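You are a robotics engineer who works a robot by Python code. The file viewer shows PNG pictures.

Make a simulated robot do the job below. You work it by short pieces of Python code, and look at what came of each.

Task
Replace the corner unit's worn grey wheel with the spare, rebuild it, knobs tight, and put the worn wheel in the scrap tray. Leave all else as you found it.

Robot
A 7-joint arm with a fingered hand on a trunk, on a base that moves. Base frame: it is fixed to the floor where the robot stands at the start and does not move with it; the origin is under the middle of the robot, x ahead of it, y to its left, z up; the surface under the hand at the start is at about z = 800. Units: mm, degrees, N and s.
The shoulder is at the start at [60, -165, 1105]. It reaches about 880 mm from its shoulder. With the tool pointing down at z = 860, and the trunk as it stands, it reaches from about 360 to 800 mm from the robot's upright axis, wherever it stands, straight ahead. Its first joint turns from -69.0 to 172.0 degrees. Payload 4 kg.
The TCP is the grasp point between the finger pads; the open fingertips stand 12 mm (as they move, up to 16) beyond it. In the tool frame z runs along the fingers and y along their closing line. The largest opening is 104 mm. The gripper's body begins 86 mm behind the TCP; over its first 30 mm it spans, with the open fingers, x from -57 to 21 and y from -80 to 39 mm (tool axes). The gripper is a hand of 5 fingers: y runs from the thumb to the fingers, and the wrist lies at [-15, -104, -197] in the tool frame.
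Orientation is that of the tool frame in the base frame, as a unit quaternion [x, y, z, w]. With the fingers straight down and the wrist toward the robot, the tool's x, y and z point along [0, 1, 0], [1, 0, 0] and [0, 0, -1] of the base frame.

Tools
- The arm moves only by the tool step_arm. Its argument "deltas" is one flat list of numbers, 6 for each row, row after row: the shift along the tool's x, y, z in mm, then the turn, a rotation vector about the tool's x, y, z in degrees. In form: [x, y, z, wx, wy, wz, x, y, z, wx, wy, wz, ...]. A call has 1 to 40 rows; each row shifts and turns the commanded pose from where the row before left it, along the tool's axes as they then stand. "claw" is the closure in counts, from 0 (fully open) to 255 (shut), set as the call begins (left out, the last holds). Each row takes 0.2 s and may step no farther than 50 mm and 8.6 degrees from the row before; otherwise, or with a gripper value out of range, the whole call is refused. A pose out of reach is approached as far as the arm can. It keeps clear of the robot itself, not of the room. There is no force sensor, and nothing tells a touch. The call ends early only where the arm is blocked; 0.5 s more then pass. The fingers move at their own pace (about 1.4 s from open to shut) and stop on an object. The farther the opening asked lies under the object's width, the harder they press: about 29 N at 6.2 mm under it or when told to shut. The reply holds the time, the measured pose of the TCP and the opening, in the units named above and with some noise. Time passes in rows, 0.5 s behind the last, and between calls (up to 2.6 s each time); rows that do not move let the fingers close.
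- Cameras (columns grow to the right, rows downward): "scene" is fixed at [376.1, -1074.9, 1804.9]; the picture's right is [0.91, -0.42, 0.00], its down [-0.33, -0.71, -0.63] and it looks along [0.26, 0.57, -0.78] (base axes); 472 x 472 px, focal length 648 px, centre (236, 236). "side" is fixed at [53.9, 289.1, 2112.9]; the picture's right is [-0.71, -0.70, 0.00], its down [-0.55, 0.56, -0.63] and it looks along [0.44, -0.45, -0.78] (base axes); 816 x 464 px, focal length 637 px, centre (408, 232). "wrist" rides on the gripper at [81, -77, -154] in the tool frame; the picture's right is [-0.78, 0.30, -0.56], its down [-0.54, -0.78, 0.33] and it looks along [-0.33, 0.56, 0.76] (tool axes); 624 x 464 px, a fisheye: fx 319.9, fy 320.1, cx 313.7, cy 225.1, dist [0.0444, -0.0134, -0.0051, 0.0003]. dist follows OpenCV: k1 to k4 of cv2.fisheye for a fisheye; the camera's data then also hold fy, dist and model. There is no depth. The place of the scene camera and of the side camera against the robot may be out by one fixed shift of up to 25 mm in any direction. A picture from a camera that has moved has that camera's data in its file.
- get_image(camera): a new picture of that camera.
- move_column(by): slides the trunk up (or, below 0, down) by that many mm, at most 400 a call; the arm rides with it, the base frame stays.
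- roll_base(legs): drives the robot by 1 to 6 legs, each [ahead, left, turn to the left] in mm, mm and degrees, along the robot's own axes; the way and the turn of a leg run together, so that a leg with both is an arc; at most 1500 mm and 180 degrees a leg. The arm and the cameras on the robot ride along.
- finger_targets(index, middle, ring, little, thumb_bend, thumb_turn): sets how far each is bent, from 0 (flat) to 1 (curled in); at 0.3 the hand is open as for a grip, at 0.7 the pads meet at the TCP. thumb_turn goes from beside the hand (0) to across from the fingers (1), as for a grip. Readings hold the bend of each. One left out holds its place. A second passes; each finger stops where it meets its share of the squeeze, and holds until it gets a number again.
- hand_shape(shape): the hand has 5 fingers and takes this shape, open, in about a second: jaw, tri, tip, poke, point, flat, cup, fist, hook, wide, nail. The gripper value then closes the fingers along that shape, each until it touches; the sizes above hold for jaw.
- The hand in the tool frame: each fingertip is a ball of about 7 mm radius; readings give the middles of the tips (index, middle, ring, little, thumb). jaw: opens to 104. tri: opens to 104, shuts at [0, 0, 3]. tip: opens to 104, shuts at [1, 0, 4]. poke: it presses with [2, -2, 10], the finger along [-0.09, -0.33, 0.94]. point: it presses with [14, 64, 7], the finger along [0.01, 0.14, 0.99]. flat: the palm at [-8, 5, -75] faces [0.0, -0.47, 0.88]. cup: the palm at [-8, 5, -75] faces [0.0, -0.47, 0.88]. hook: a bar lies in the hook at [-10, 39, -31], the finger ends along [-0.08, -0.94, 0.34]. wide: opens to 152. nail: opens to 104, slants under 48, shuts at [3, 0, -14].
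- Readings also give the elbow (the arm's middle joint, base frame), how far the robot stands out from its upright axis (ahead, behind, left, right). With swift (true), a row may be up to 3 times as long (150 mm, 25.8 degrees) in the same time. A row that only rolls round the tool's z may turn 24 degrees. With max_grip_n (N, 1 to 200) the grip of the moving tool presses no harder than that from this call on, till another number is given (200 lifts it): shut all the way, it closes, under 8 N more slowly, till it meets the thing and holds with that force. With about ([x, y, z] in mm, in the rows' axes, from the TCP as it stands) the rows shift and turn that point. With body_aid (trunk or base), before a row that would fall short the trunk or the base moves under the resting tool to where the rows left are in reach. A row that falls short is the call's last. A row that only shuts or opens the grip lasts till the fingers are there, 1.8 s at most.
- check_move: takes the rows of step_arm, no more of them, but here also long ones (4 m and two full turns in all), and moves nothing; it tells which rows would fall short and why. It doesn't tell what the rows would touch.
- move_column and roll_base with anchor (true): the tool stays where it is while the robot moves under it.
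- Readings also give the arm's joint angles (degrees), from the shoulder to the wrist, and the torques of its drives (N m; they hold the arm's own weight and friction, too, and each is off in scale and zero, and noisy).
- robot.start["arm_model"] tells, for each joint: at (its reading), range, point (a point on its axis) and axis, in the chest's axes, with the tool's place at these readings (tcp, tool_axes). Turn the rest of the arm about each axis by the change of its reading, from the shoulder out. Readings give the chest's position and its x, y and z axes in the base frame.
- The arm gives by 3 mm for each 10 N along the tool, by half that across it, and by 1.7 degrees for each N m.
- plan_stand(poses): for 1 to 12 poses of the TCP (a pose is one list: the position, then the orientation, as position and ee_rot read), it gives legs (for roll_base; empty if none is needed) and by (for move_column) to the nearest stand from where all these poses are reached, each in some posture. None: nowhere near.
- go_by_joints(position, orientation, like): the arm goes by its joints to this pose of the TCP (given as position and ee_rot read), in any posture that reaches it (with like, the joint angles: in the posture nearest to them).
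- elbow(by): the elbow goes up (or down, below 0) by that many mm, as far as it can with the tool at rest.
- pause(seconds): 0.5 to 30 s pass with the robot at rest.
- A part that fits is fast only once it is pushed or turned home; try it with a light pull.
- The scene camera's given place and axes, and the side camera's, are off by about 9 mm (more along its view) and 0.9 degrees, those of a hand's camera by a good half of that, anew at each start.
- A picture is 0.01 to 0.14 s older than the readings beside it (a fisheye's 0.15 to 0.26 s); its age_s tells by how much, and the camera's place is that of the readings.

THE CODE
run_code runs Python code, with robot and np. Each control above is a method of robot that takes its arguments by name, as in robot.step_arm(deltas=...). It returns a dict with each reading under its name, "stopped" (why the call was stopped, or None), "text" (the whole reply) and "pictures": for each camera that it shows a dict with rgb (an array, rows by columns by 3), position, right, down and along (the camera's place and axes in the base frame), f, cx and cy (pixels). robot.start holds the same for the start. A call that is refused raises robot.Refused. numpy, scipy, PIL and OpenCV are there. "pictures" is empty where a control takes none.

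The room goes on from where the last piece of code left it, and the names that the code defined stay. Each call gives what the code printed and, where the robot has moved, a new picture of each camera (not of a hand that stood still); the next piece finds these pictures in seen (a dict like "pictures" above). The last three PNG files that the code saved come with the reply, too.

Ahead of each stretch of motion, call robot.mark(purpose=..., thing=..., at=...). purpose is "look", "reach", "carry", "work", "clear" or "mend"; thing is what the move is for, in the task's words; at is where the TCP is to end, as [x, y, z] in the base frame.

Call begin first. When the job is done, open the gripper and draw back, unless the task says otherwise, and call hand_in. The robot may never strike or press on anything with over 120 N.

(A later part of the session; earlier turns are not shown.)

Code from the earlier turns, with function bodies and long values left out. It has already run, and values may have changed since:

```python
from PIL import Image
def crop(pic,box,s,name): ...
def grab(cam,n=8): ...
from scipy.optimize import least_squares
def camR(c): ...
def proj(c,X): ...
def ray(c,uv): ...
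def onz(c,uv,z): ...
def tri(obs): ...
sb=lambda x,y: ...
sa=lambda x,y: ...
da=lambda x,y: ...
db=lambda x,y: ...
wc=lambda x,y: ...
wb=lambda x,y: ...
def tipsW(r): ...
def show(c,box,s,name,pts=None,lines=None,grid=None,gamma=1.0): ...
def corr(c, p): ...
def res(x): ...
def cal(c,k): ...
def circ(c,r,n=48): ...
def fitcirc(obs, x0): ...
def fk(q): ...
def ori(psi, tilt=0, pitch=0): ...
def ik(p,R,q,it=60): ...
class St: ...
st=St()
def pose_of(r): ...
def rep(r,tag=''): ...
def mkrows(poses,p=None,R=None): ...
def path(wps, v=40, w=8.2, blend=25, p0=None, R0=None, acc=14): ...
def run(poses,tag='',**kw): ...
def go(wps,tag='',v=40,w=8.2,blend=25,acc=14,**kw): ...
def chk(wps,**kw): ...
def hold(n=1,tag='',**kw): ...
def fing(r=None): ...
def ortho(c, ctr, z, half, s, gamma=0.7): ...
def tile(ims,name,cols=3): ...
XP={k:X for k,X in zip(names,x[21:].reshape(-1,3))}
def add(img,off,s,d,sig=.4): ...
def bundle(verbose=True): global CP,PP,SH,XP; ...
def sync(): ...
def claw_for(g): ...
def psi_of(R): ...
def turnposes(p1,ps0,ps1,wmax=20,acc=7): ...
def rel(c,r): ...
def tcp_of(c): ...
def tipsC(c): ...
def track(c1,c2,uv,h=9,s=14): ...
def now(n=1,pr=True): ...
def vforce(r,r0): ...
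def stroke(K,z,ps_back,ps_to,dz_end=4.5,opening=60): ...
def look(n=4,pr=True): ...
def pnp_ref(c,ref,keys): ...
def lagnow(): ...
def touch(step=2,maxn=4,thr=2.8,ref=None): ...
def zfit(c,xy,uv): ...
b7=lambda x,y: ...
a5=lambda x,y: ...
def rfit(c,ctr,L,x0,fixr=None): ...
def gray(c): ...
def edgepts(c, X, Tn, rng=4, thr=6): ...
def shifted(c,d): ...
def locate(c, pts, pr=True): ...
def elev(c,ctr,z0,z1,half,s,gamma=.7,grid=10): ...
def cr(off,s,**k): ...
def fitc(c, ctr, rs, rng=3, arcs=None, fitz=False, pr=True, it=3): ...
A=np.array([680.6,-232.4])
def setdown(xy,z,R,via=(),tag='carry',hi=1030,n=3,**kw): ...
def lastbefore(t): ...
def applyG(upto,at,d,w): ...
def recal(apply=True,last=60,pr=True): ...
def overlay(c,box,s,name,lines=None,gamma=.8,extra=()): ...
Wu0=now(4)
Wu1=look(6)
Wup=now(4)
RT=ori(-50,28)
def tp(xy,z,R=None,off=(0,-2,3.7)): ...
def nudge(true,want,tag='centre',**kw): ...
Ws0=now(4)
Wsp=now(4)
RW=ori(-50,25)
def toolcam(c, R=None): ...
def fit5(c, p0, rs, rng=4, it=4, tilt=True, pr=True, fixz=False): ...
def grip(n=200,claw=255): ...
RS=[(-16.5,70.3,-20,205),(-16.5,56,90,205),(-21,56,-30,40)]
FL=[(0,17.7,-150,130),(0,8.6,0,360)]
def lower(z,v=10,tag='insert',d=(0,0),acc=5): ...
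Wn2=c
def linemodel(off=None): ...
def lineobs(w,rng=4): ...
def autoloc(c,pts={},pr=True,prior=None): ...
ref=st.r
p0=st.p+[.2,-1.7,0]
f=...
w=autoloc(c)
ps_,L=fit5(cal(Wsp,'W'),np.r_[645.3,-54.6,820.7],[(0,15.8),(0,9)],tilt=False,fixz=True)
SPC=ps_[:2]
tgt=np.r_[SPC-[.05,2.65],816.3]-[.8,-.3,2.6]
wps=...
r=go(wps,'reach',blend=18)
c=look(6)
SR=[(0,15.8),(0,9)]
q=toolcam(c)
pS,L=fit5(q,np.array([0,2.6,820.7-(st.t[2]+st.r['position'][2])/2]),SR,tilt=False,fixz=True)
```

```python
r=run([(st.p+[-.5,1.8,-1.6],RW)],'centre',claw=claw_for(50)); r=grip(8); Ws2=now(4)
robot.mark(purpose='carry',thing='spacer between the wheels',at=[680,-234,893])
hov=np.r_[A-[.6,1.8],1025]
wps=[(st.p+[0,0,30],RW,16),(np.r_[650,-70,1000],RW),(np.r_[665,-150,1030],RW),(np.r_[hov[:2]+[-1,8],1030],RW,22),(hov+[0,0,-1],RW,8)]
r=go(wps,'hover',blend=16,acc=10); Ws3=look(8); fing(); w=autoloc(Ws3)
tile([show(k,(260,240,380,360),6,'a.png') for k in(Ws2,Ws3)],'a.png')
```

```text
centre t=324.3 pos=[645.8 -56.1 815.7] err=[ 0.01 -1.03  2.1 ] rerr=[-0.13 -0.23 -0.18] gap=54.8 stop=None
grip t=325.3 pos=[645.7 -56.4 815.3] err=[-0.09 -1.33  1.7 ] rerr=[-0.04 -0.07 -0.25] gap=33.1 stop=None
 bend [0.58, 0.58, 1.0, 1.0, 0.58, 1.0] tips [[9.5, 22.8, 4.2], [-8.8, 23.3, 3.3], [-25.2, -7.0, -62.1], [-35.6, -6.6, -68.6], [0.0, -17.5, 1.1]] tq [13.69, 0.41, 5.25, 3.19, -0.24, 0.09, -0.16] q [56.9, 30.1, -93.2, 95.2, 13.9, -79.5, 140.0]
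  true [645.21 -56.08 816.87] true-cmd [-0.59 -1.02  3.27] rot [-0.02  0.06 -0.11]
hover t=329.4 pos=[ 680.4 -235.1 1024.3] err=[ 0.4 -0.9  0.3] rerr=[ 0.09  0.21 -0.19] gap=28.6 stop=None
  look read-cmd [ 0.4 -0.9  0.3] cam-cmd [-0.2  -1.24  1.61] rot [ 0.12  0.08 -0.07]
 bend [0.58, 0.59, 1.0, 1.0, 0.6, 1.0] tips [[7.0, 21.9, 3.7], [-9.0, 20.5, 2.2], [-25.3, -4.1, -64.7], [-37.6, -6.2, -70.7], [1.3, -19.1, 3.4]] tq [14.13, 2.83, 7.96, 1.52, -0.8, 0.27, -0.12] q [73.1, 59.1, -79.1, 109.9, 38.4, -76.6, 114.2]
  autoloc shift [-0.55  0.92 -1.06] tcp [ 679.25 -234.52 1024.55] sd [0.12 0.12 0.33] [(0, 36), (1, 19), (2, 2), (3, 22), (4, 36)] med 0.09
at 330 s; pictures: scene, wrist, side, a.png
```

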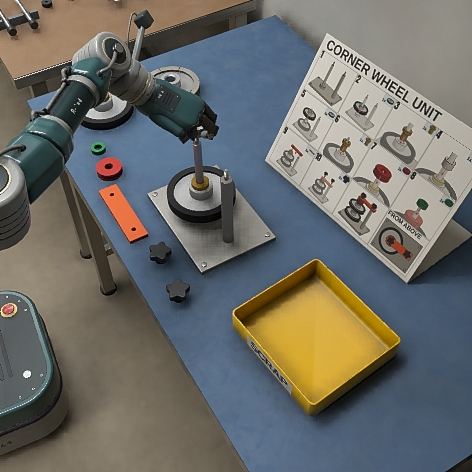

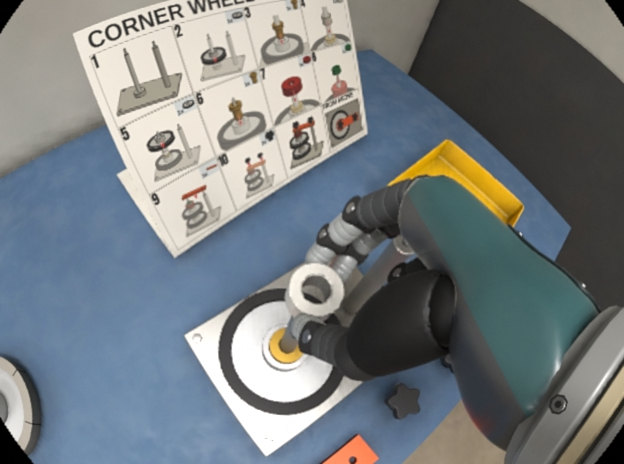

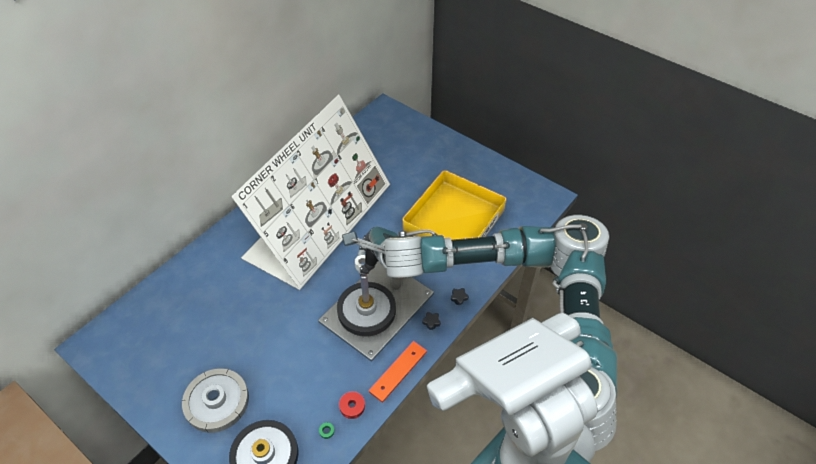

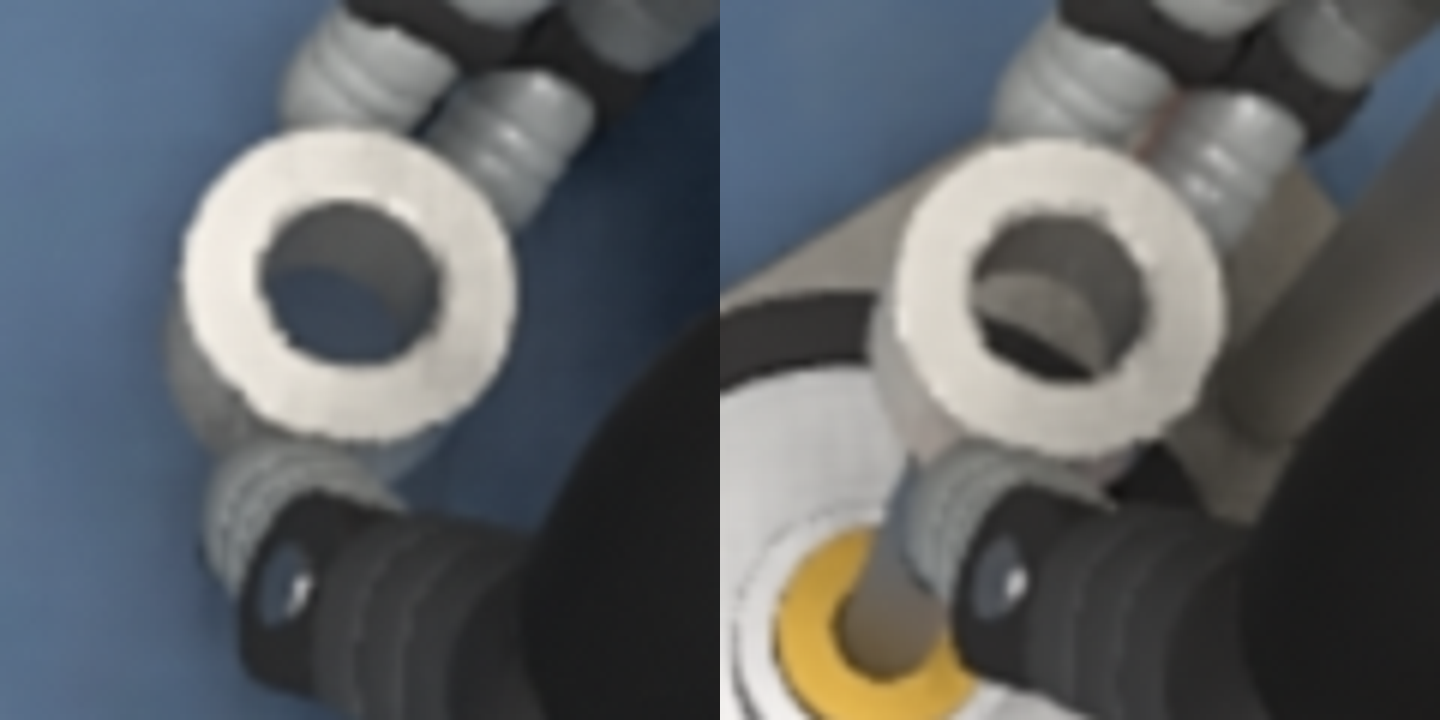

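```python
q=toolcam(Ws3)
pt,L=fit5(q,np.array([2,.5,4.3]),[(0,15.6),(0,8.8)],tilt=False,fixz=True)
pt2,_=fit5(q,np.array([2,.5,4.3]),[(0,15.6),(0,8.8)],tilt=False)
def botfit(q,z,inner,outer,off,s,ri=8.8,ro=15.6):
    def f(p): return [np.hypot(*(onz(q,np.array(off)+np.array(u)/s,z)[:2]-p))-ri for u in inner]+[np.hypot(*(onz(q,np.array(off)+np.array(u)/s,z)[:2]-p))-ro for u in outer]
    s_=least_squares(f,pt[:2]); print('  bottom',s_.x,s_.fun.round(1)); return s_.x
pb_=botfit(q,-15.7,[(255,290),(300,272),(350,285),(380,320),(385,365)],[(148,340),(155,400),(185,450)],(260,240),6)
q2=toolcam(Ws2); p2,_=fit5(q2,np.array([2,.5,4.3]),[(0,15.6),(0,8.8)],tilt=False,fixz=True); botfit(q2,-15.7,[(270,278),(310,268),(360,280),(392,320),(395,350)],[(167,340),(178,400),(215,450)],(260,240),6)
q3=toolcam(Wsp); p3,_=fit5(q3,np.array([0,3,4.3]),[(0,15.6),(0,8.8)],tilt=False,fixz=True); botfit(q3,-15.7,[(245,385),(275,376),(310,385),(335,415)],[(178,425),(195,480),(290,527),(340,512)],(240,200),4)
show(q,(260,240,380,360),7,'a.png',lines=L+[circ(np.r_[pb_,-15.7],8.8),circ(np.r_[pb_,-15.7],15.6)])
```

```text
fit5 [ 3.56  0.6   4.3  -0.   -0.  ] n 120 med 0.57
  fit5 [ 3.22  1.25  6.47 -0.   -0.  ] n 120 med 0.37
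  bottom [4.75 0.22] [-0.5  0.2  0.7  0.5  0.   0.3  0.5  0.6]
  fit5 [ 4.44 -1.05  4.3  -0.   -0.  ] n 120 med 0.64
  bottom [ 4.7  -1.55] [-0.1 -0.1  0.3  0.  -0.4 -0.2  0.   0. ]
  fit5 [ 0.95  3.88  4.3  -0.   -0.  ] n 120 med 0.55
  bottom [0.8  3.52] [ 0.1 -0.  -0.   0.1  0.1 -0.  -0.1  0.1]
at 330 s; pictures: a.png
```

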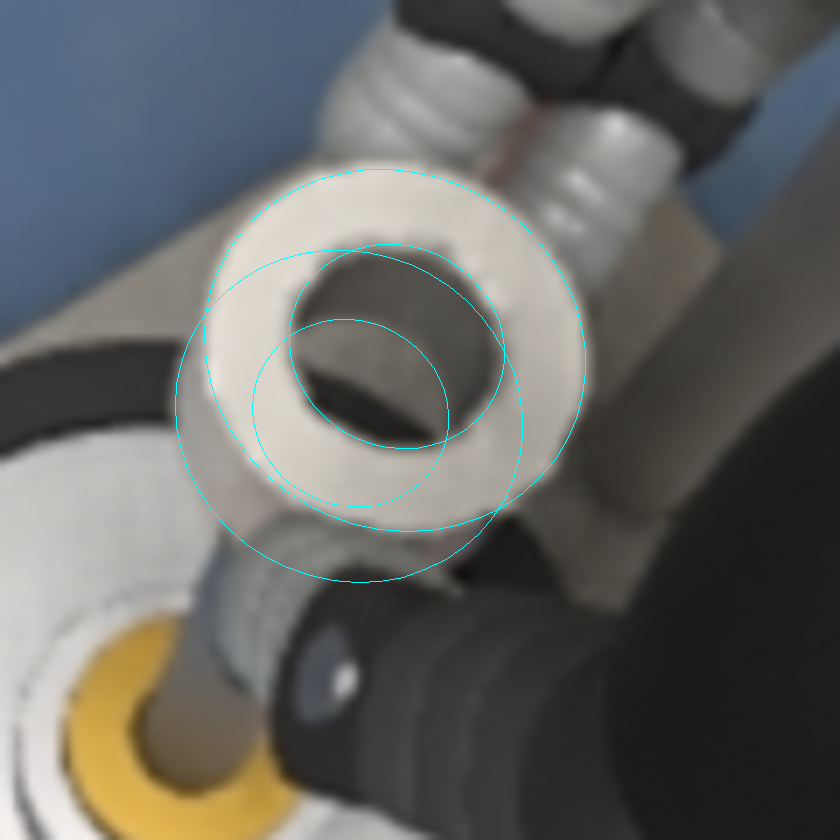

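```python
p0=st.p+[-3.3,1.2,0]; ref=st.r
r=run([(p0+[1,-.4,-1],RW)]+[(p0+[0,0,-z],RW) for z in(4,9,15,20,22)],'insert'); print(vforce(r,ref)[1]); c=look(6); w=autoloc(c)
q=toolcam(c); pt,L=fit5(q,np.array([3.5,.6,4.3]),[(0,15.6),(0,8.8)],tilt=False,fixz=True)
show(w,(260,240,380,360),7,'a.png',[XP['studA']],lines=[circ(np.r_[A,982],7.7)])
```

```text
insert t=331.6 pos=[ 677.8 -233.9 1002.2] err=[ 1.1 -0.9  0.2] rerr=[ 0.09  0.21 -0.19] gap=28.2 stop=None
[ 0.06 -0.4  -0.4 ]
  look read-cmd [ 1.  -1.   0.2] cam-cmd [ 0.67 -0.69  1.43] rot [ 0.07  0.11 -0.1 ]
  autoloc shift [ 0.16  0.7  -0.62] tcp [ 677.53 -232.99 1002.81] sd [0.11 0.11 0.31] [(0, 36), (1, 22), (2, 1), (3, 20), (4, 36)] med 0.08
  fit5 [ 3.8   0.73  4.3  -0.   -0.  ] n 119 med 0.59
at 332 s; pictures: scene, wrist, side, a.png
```

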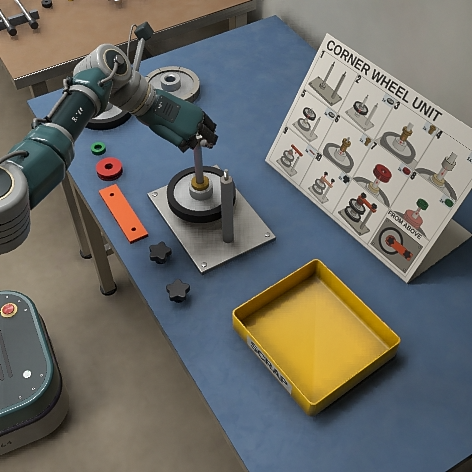

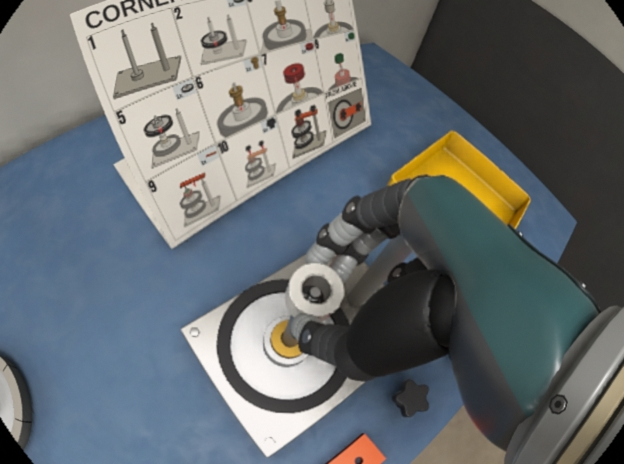

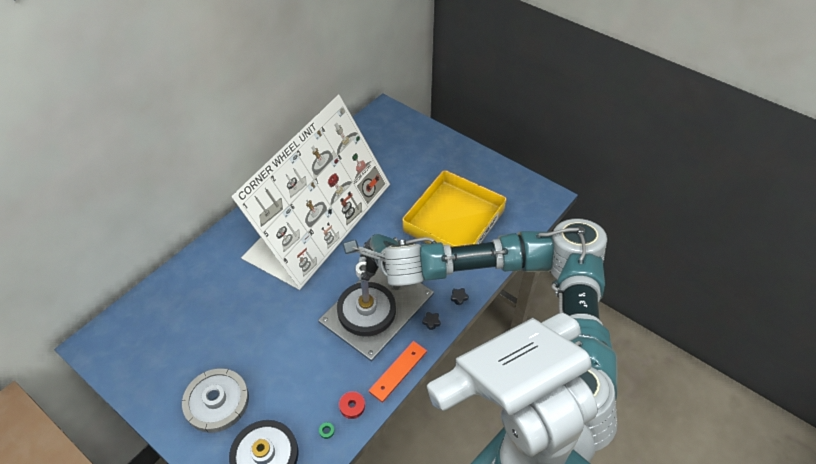

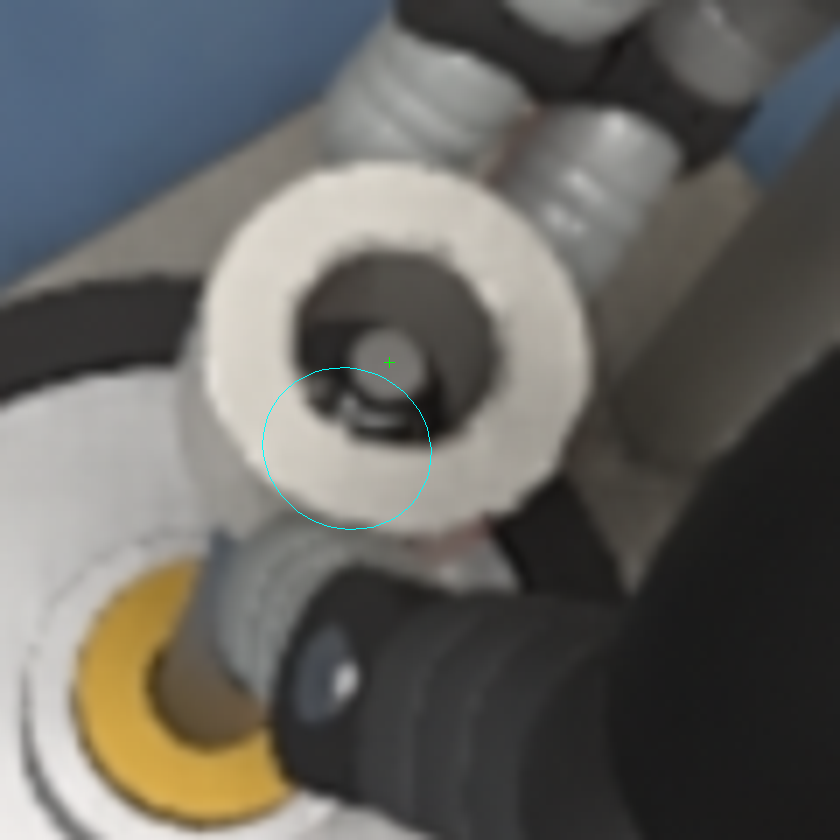

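```python
ref=st.r; p0=st.p+[-1.5,0,0]
r=run([(p0+[0,0,-z],RW) for z in(.5,2.5,5,8,11)],'insert'); f=vforce(r,ref)[1]; print(f); c=now(4)
q=toolcam(c); pt1,L=fit5(q,np.array([3.5,.6,4.3]),[(0,15.6,40,260)],tilt=False,fixz=True)
show(c,(260,240,380,360),6,'a.png')
```

```text
insert t=333.5 pos=[ 674.3 -232.9  990.8] err=[-0.9  0.1 -0.2] rerr=[ 0.2  -0.1  -0.21] gap=28.2 stop=None
[ 0.2  -0.91 -1.26]
  true [ 675.24 -234.6   992.1 ] true-cmd [ 0.04 -1.6   1.1 ] rot [ 0.14  0.05 -0.11]
  fit5 [ 3.08  0.58  4.3  -0.    0.  ] n 58 med 0.32
at 334 s; pictures: scene, wrist, side, a.png
```

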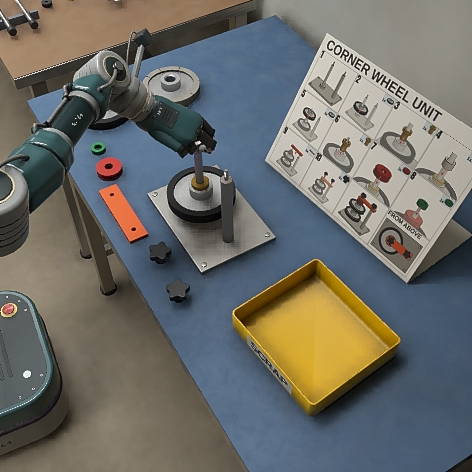

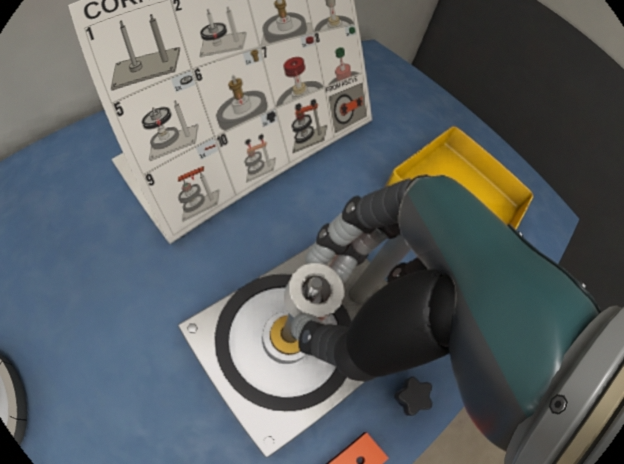

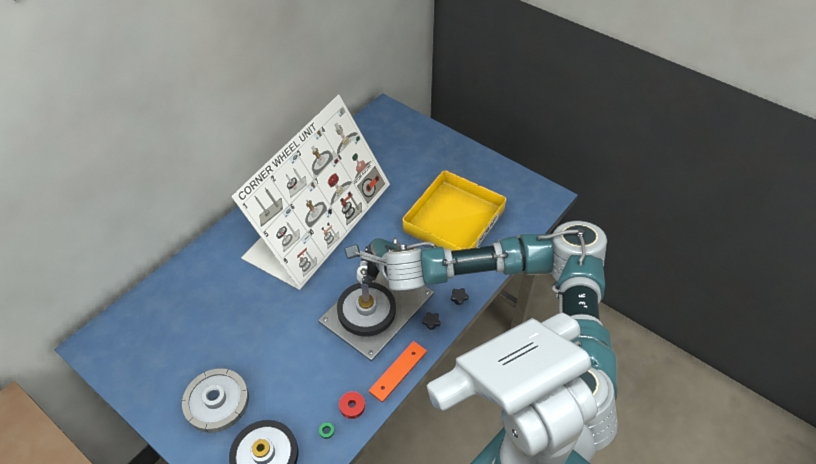

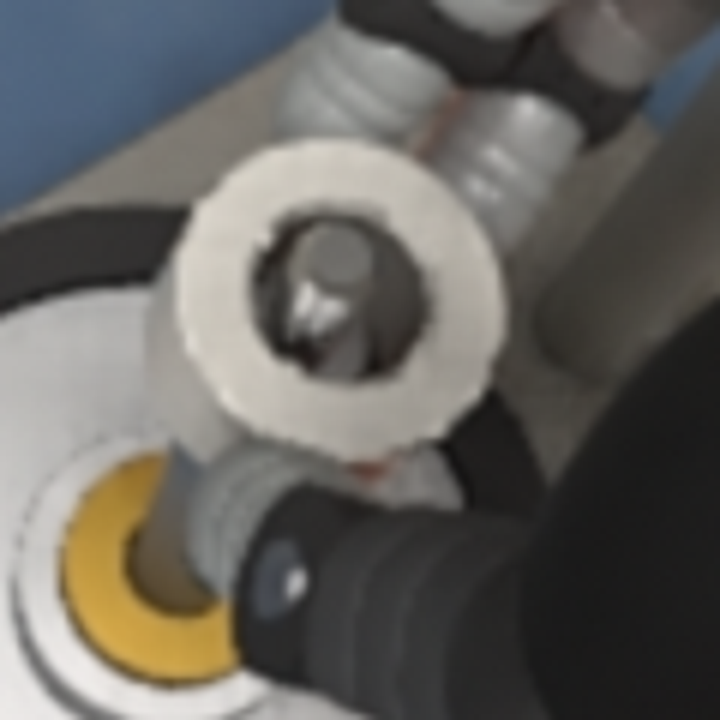

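```python
f=lower(965,v=9,d=(1.3,0)); c=now(2)
if f[2]>-4:
    f=lower(894,v=16); touch(1.5,3,thr=2.5)
c=look(6); w=autoloc(c); fing()
pt1,L=fit5(w,np.r_[A,898],[(0,15.6,40,260)],tilt=False,fixz=True)
tile([show(k,(240,200,400,380),4.5,'a.png') for k in(Ws0,c)],'a.png')
```

```text
insert t=334.7 pos=[ 676.5 -232.   964.8] err=[ 0.   1.  -0.2] rerr=[ 0.2  -0.1  -0.21] gap=28.2 stop=None
   f [ 0.69  1.45 -0.25]
  true [ 676.09 -231.71  965.4 ] true-cmd [-0.41  1.29  0.4 ] rot [ 0.21  0.08 -0.16]
insert t=336.4 pos=[ 676.  -232.1  894.1] err=[-0.5  0.9  0.1] rerr=[ 0.2  -0.1  -0.21] gap=28.2 stop=None
   f [-3.7  -0.85  0.96]
touch t=336.7 pos=[ 676.  -232.1  894. ] err=[-0.5  0.9  1.5] rerr=[ 0.2  -0.1  -0.21] gap=28.2 stop=None
   f [-0.86 -0.08  0.85]
touch t=337.4 pos=[ 678.  -232.2  893.6] err=[1.5 0.8 2.6] rerr=[ 0.2  -0.1  -0.21] gap=29.1 stop=None
   f [ 1.23 -0.18 -1.21]
touch t=337.7 pos=[ 678.  -232.   893.3] err=[1.5 1.  3.8] rerr=[ 0.2  -0.1  -0.21] gap=29.7 stop=None
   f [ 2.64 -0.92 -2.58]
  look read-cmd [1.5 0.9 3.7] cam-cmd [-0.4   0.26  4.42] rot [ 0.09 -0.04 -0.12]
  autoloc shift [-0.79  0.5   0.4 ] tcp [ 675.31 -232.25  894.32] sd [0.1  0.08 0.2 ] [(0, 34), (1, 17), (2, 0), (3, 15), (4, 36)] med 0.07
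 bend [0.58, 0.59, 1.0, 1.0, 0.6, 1.0] tips [[8.6, 23.0, 4.4], [-8.9, 21.7, 3.5], [-25.3, -4.1, -64.7], [-37.6, -6.2, -70.7], [1.2, -18.1, 1.8]] tq [12.17, 5.03, 5.9, 1.22, -0.42, -0.04, -0.22] q [62.1, 55.1, -86.0, 102.2, 24.4, -65.5, 124.1]
  fit5 [ 680.2  -232.54  898.     -0.      0.  ] n 51 med 0.26
at 338 s; pictures: scene, wrist, side, a.png
```

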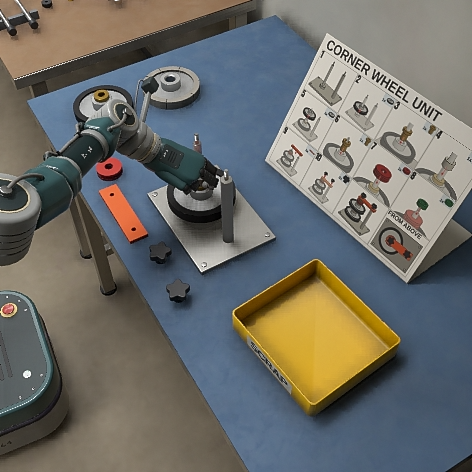

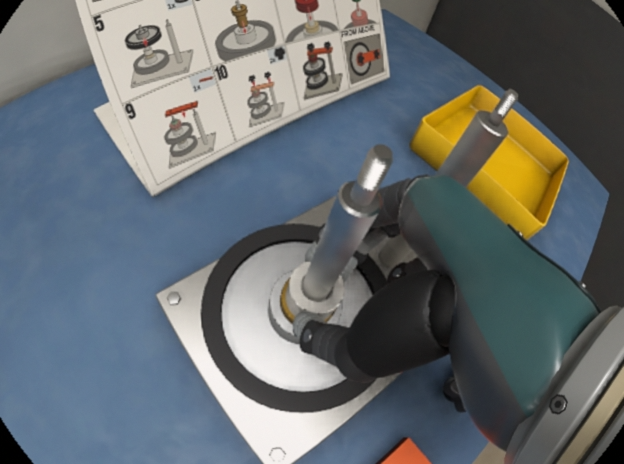

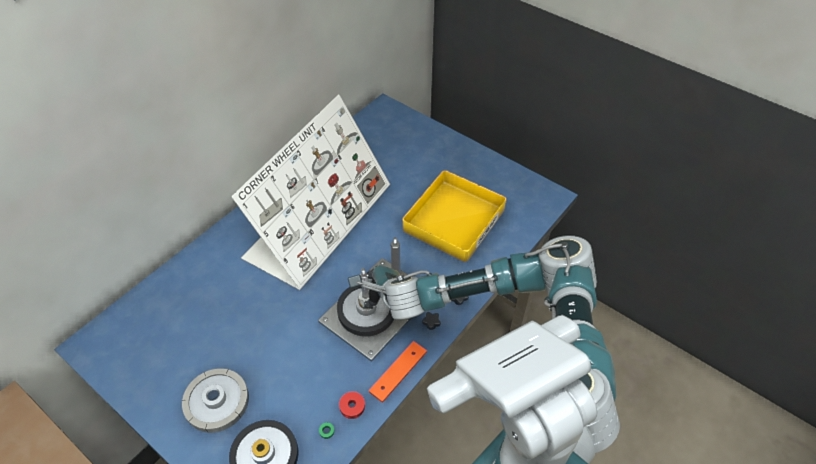

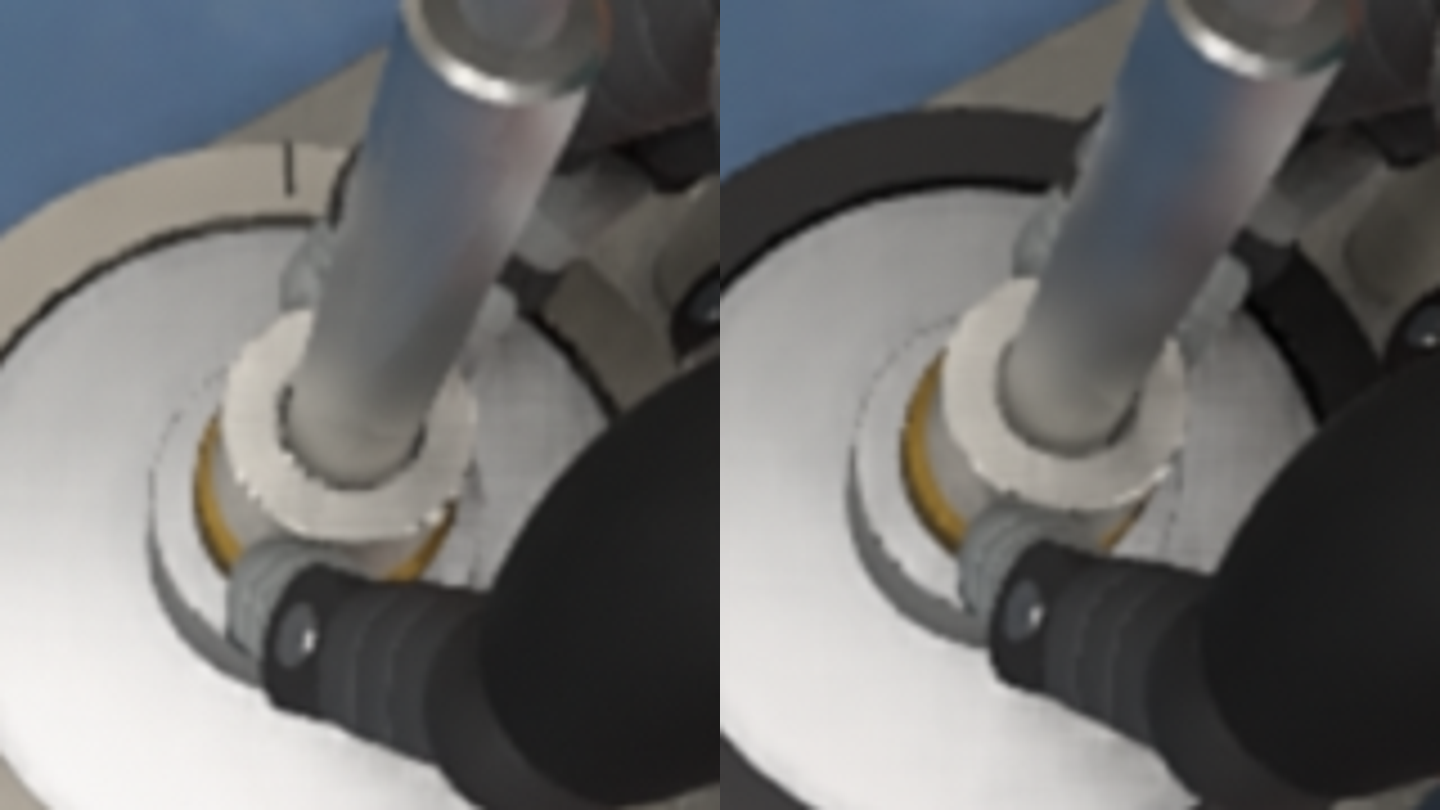

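```python
robot.mark(purpose='clear',thing='spacer between the wheels',at=[678,-233,1030])
r=run([(st.p+[1,0,2],RW)]+[(st.p+[2,-.5,3],RW)]*3,'open',claw=claw_for(60))
RSU=[(-16.5,56,120,270),(-21,56,10,90),(-40,70.3,125,215),(-16.5,70.3,30,70)]
pu0,_=fit5(toolcam(Wu0),np.array([-1,1,2.5]),RSU,tilt=False)
pup,_=fit5(toolcam(Wup),np.array([-1,1,2.5]),RSU,tilt=False)
tgt=np.array([590.2,150.2,837.3])
robot.mark(purpose='reach',thing='upper wheel',at=list(tgt))
wps=[(st.p+[0,0,50],RW,22),(np.r_[st.p[:2],1032],RW),(np.r_[640,-70,1030],ori(-25,15)),(np.r_[tgt[:2]+[4,-20],950],ori(10)),(tgt+[0,0,40],ori(10)),(tgt,ori(10),12)]
r=run(path(wps,blend=18)[:7],'up'); 
r=go([k for k in wps if k[0][1]>-200],'reach',blend=20,claw=claw_for(68)) if st.p[2]>1020 else None
print(st.p)
```

```text
open t=339.5 pos=[ 677.7 -234.2  894.4] err=[-0.8 -0.7  1.9] rerr=[ 0.1   0.1  -0.09] gap=58.2 stop=None
  fit5 [ 0.58 -0.77  1.26 -0.   -0.  ] n 206 med 0.36
  fit5 [ 0.08  1.21  3.61 -4.24 -0.  ] n 206 med 0.25
up t=341.5 pos=[ 666.8 -174.1 1032.1] err=[1.93 1.5  0.81] rerr=[-0.21  0.32  0.24] gap=60.5 stop=None
reach t=345.7 pos=[591.8 149.1 835.6] err=[ 1.6 -1.1 -1.7] rerr=[ 0.07  0.09 -0.18] gap=68.4 stop=None
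[590.2 150.2 837.3]
at 346 s; pictures: scene, wrist, side
```

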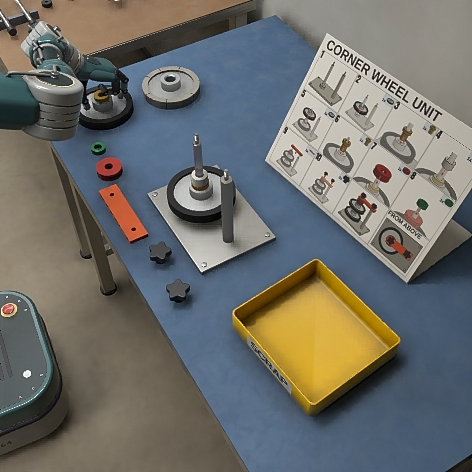

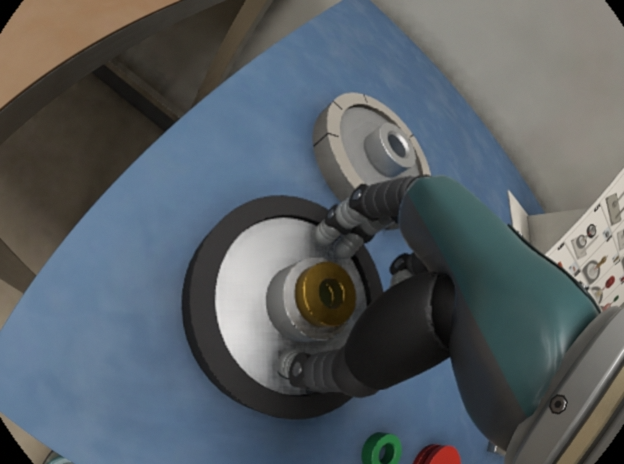

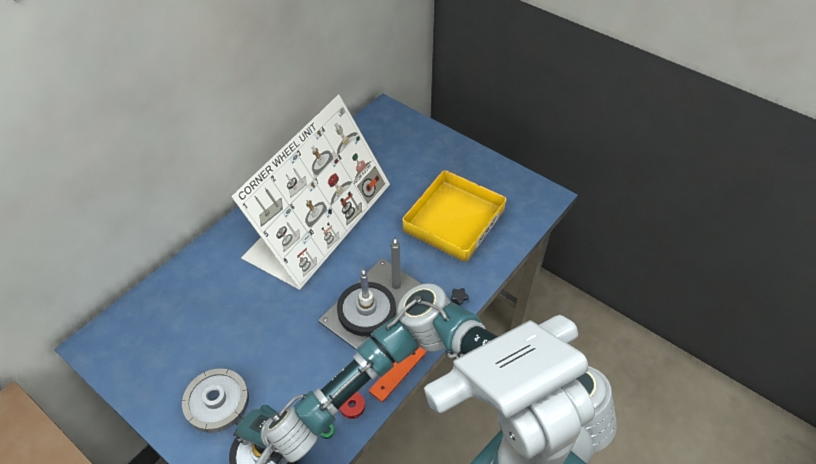

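```python
import inspect
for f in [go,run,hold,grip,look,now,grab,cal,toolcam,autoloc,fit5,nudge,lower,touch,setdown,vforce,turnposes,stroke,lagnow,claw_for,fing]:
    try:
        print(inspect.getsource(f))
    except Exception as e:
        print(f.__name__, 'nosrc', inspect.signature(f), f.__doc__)
print(st.p, psi_of(st.R))
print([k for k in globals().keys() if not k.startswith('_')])
```

```text
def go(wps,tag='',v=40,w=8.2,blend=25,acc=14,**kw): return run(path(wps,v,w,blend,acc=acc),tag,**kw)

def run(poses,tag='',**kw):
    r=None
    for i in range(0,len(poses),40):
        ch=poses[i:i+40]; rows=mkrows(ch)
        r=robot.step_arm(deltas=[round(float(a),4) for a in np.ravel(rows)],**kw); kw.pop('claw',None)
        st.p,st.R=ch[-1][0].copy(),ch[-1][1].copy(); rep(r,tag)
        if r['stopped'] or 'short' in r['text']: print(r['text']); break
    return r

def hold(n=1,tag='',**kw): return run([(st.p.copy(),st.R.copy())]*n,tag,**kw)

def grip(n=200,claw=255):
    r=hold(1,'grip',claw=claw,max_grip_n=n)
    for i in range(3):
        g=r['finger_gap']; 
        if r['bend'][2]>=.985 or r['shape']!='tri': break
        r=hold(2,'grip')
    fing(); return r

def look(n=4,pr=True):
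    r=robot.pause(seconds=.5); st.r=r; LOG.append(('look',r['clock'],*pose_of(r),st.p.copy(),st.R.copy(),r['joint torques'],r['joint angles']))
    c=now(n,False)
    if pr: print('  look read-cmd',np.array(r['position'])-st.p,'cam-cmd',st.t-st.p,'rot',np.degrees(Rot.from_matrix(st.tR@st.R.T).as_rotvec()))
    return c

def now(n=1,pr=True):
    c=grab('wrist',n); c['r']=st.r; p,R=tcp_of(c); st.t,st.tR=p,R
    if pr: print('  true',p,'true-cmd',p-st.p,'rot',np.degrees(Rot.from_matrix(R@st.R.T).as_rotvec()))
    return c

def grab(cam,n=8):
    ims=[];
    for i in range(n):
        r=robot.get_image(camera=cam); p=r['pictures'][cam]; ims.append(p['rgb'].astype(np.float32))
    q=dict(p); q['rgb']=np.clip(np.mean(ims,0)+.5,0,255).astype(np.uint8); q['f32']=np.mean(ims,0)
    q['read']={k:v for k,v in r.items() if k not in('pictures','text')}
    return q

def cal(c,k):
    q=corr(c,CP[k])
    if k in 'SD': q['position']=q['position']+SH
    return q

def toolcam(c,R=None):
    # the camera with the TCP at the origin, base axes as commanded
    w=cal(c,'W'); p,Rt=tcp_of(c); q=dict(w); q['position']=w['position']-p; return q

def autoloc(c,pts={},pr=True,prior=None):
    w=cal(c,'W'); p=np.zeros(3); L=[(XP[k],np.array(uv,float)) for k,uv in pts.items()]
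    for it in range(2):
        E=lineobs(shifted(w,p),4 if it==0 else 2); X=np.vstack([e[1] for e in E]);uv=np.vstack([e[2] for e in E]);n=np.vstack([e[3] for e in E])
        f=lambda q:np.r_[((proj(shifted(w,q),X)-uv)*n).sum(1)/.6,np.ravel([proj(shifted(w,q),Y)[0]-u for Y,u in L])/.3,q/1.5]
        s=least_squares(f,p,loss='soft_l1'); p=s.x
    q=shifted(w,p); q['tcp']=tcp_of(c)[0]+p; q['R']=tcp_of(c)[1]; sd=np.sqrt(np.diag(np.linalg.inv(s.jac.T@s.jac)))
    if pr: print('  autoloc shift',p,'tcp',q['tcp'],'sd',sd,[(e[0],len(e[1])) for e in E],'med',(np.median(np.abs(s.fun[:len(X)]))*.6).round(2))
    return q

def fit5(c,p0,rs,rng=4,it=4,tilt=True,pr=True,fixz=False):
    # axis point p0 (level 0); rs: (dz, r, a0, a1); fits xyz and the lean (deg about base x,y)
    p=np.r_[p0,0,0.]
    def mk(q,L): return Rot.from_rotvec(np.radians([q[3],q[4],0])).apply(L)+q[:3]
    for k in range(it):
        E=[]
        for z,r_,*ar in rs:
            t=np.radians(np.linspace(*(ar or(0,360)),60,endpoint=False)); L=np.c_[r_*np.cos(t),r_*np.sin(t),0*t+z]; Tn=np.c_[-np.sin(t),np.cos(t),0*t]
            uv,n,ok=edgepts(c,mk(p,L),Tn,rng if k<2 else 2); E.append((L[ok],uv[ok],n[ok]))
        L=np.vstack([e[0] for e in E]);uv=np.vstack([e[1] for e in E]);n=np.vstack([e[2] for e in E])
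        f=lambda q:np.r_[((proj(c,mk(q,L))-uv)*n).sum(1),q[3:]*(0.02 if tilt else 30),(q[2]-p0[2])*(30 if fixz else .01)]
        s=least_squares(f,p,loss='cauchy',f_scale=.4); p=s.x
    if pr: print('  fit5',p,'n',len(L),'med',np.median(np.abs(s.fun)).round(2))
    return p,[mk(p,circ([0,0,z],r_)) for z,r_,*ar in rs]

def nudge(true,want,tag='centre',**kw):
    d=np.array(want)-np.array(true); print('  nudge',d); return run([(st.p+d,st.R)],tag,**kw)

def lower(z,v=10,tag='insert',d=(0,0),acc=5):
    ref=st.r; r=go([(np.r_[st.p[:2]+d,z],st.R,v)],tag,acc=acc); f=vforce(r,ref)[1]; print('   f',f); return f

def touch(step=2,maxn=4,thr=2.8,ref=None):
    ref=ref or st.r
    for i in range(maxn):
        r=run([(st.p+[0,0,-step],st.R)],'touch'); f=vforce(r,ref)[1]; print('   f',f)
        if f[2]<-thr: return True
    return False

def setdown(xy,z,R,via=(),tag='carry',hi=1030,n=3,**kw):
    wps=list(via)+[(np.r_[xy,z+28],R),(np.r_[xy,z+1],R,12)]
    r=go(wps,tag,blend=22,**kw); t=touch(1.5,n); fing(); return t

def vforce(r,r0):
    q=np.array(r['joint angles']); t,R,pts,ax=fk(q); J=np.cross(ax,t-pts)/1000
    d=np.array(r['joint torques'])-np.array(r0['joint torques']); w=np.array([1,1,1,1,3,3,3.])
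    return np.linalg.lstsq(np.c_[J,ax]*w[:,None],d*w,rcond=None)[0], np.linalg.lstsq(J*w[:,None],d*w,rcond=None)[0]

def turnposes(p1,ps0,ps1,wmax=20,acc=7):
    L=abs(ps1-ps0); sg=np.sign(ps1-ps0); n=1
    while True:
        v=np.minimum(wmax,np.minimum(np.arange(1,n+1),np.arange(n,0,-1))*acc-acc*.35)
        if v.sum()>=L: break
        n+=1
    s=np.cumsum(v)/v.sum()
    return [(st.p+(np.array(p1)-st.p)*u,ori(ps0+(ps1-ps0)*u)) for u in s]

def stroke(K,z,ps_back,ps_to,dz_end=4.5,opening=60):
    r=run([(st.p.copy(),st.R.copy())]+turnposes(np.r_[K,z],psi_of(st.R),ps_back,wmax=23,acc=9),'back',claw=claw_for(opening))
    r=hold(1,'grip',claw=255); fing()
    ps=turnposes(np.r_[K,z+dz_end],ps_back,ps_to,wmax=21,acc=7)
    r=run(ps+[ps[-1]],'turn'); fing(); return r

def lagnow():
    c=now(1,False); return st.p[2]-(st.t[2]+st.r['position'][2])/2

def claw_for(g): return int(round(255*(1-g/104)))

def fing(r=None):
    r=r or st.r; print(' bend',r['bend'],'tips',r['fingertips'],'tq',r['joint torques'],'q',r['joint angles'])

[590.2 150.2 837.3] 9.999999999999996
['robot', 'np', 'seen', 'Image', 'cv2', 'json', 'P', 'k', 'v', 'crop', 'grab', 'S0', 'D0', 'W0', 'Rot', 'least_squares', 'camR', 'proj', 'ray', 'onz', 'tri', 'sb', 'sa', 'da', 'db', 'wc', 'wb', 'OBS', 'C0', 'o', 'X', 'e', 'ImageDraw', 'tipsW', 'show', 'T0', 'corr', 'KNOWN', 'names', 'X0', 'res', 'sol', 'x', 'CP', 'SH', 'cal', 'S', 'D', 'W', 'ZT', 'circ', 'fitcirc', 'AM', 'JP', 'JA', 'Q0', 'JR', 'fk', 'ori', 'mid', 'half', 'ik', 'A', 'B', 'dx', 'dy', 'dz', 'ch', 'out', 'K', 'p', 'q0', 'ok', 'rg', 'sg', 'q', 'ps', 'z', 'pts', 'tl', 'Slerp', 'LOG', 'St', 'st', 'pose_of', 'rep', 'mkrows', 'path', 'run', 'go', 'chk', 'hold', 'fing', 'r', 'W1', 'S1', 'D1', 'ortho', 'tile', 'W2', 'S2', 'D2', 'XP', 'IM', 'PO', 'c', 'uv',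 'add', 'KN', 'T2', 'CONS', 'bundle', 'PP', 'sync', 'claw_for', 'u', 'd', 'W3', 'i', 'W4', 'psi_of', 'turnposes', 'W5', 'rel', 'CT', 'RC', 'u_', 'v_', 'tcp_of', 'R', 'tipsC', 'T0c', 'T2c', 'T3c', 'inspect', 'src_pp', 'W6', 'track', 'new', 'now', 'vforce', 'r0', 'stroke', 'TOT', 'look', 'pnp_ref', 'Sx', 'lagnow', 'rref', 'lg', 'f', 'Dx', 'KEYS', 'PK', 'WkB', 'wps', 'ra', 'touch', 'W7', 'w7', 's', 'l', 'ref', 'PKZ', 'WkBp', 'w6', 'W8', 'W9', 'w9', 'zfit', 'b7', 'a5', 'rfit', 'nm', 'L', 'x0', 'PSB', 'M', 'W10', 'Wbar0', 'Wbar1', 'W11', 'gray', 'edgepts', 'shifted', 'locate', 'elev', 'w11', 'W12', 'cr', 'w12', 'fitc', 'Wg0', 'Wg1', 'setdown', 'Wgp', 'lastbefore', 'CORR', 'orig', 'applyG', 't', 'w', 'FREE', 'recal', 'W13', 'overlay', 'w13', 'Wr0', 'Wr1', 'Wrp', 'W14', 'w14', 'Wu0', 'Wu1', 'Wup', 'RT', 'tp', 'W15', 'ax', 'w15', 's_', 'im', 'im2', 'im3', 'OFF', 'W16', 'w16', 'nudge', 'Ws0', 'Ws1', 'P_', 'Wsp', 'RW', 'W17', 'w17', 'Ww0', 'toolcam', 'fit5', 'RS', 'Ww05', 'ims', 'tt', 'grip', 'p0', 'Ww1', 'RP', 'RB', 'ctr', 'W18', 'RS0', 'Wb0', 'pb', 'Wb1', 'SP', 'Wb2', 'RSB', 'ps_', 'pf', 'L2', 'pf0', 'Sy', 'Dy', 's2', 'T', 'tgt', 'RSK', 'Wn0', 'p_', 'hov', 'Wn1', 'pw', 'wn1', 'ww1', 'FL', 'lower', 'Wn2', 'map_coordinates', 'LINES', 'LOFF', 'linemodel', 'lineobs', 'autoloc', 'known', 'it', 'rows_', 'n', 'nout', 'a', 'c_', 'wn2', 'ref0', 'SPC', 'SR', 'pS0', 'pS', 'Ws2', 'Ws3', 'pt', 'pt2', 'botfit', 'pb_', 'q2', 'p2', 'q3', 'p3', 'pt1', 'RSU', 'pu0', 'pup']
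at 346 s; pictures: none, as the robot has not moved
```

```python
print('RSU',RSU,'\nRS',RS,'\nFL',FL,'\npu0',pu0,'pup',pup)
Wc=grab('wrist',4); Sc=grab('scene',4); Dc=grab('side',4)
Image.fromarray(np.hstack([Wu0['rgb'],Wu1['rgb'],Wc['rgb']])).save('/tmp/a.png')
Image.fromarray(Sc['rgb']).resize((944,944),Image.LANCZOS).save('/tmp/b.png')
Image.fromarray(Dc['rgb']).resize((1224,696),Image.LANCZOS).save('/tmp/c.png')
for n_,c_ in [('Wu0',Wu0),('Wu1',Wu1),('Wup',Wup),('Wc',Wc)]:
    p_,R_=tcp_of(c_); print(n_,p_,psi_of(R_))
```

```text
RSU [(-16.5, 56, 120, 270), (-21, 56, 10, 90), (-40, 70.3, 125, 215), (-16.5, 70.3, 30, 70)] 
RS [(-16.5, 70.3, -20, 205), (-16.5, 56, 90, 205), (-21, 56, -30, 40)] 
FL [(0, 17.7, -150, 130), (0, 8.6, 0, 360)] 
pu0 [ 0.58 -0.77  1.26 -0.   -0.  ] pup [ 0.08  1.21  3.61 -4.24 -0.  ]
Wu0 [ 681.14 -233.98  935.86] -0.03663880674899314
Wu1 [ 680.9  -233.24 1056.27] -0.1020589931572162
Wup [590.41 149.68 837.98] 10.048375206876578
Wc [591.43 149.06 838.58] 9.904646833016912
at 346 s; pictures: a.png, b.png, c.png
```

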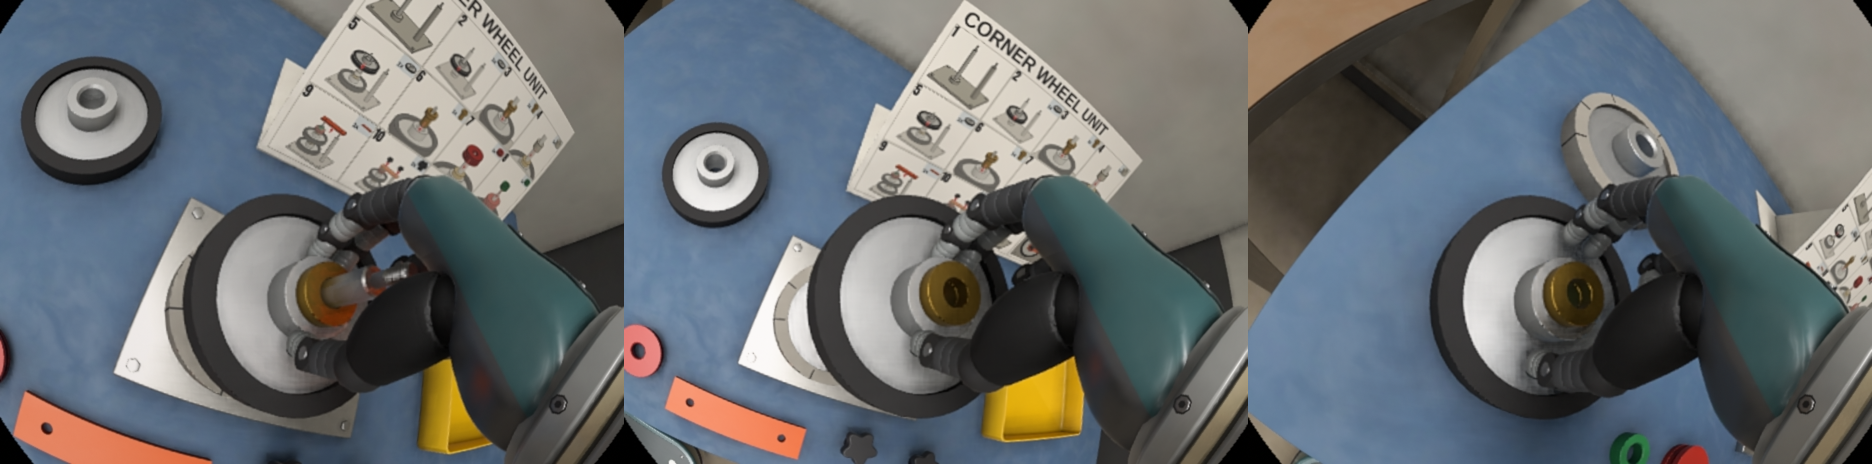

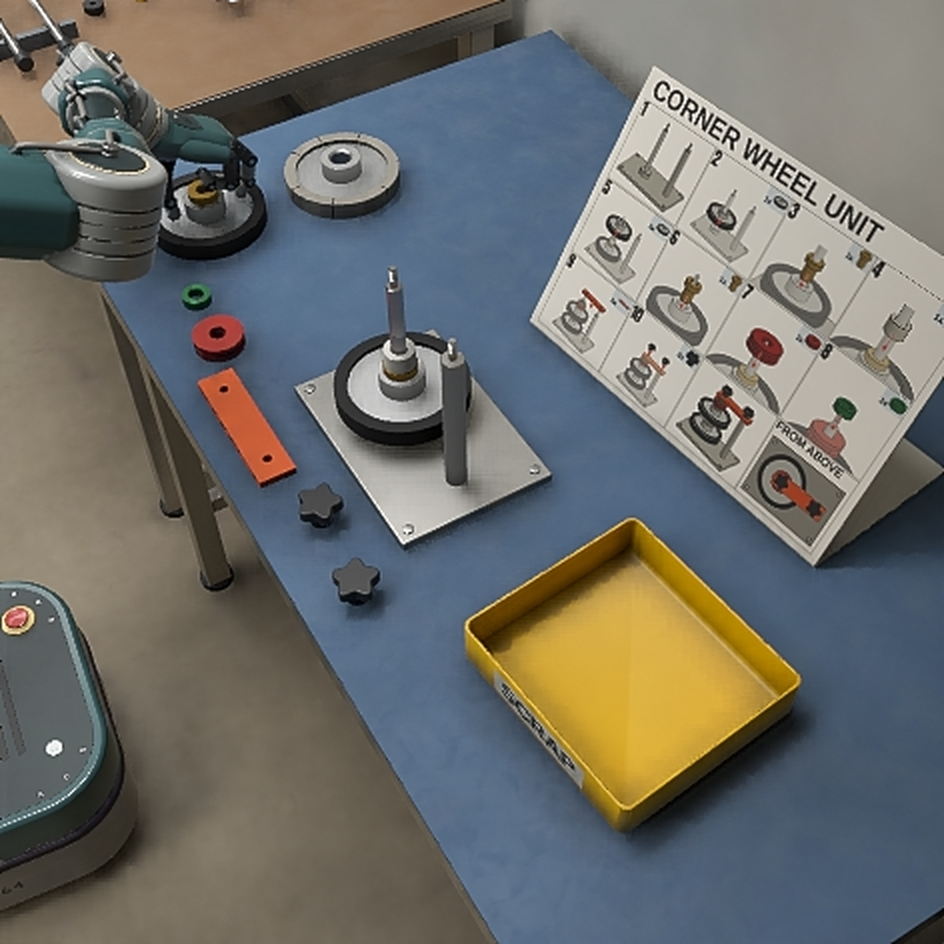

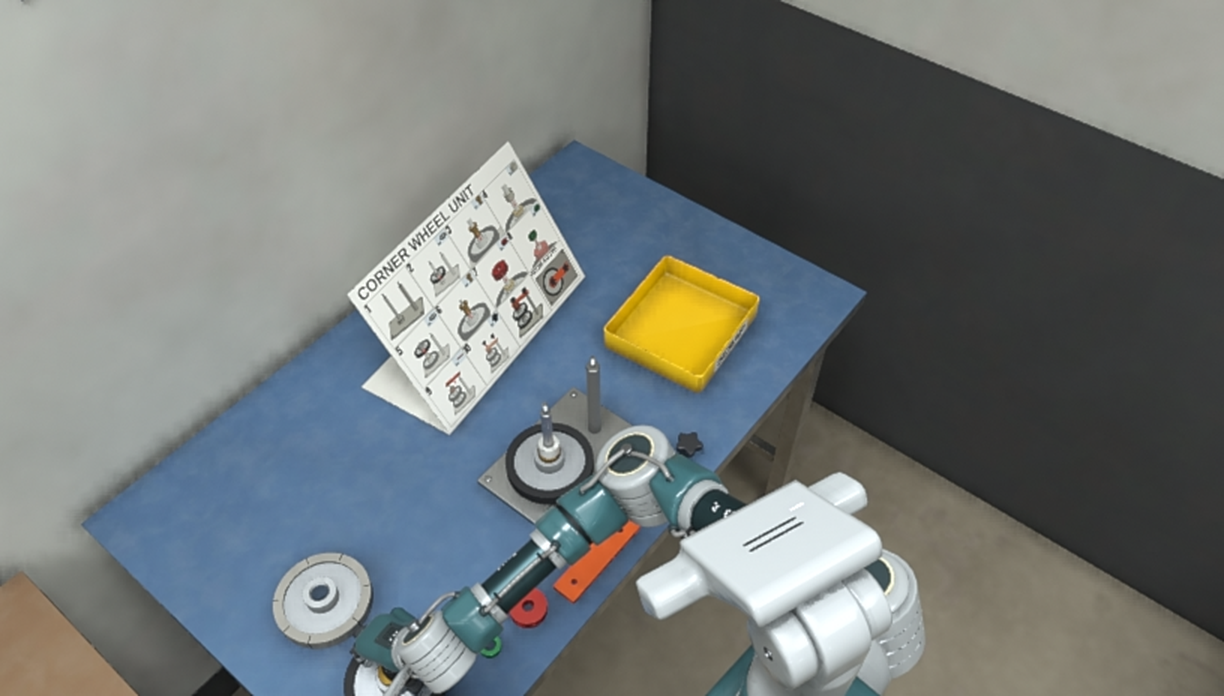

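```python
robot.mark(purpose='reach',thing='upper wheel',at=[590,150,837])
r=grip(200)
Wu2=now(3)
tc=toolcam(Wu2)
pu2,L=fit5(tc,[0,0,1.5],RSU,tilt=True)
pu2b,L=fit5(tc,[0,0,1.5],RSU,tilt=False)
show(tc,(150,160,450,440),3,'/tmp/a.png',lines=L,gamma=.8)
```

```text
grip t=347.6 pos=[591.3 149.5 835.1] err=[ 1.1 -0.7 -2.2] rerr=[ 0.07  0.09 -0.27] gap=34.9 stop=None
 bend [0.56, 0.57, 0.99, 1.0, 0.55, 1.0] tips [[8.7, 25.0, 3.5], [-8.3, 25.7, 4.2], [-25.0, -6.6, -60.2], [-35.6, -7.6, -66.5], [1.0, -30.2, 2.0]] tq [17.3, -2.22, 6.94, 1.71, -0.7, 0.08, -0.2] q [67.6, 7.3, -101.3, 87.1, 29.3, -69.7, 87.0]
  true [590.89 149.42 838.06] true-cmd [ 0.69 -0.78  0.76] rot [ 0.08  0.1  -0.12]
  fit5 [-0.64  2.39  3.44 -3.39 -0.33] n 211 med 0.25
  fit5 [-0.22  1.11  0.85 -0.   -0.01] n 212 med 0.42
at 348 s; pictures: scene, wrist, side, a.png
```

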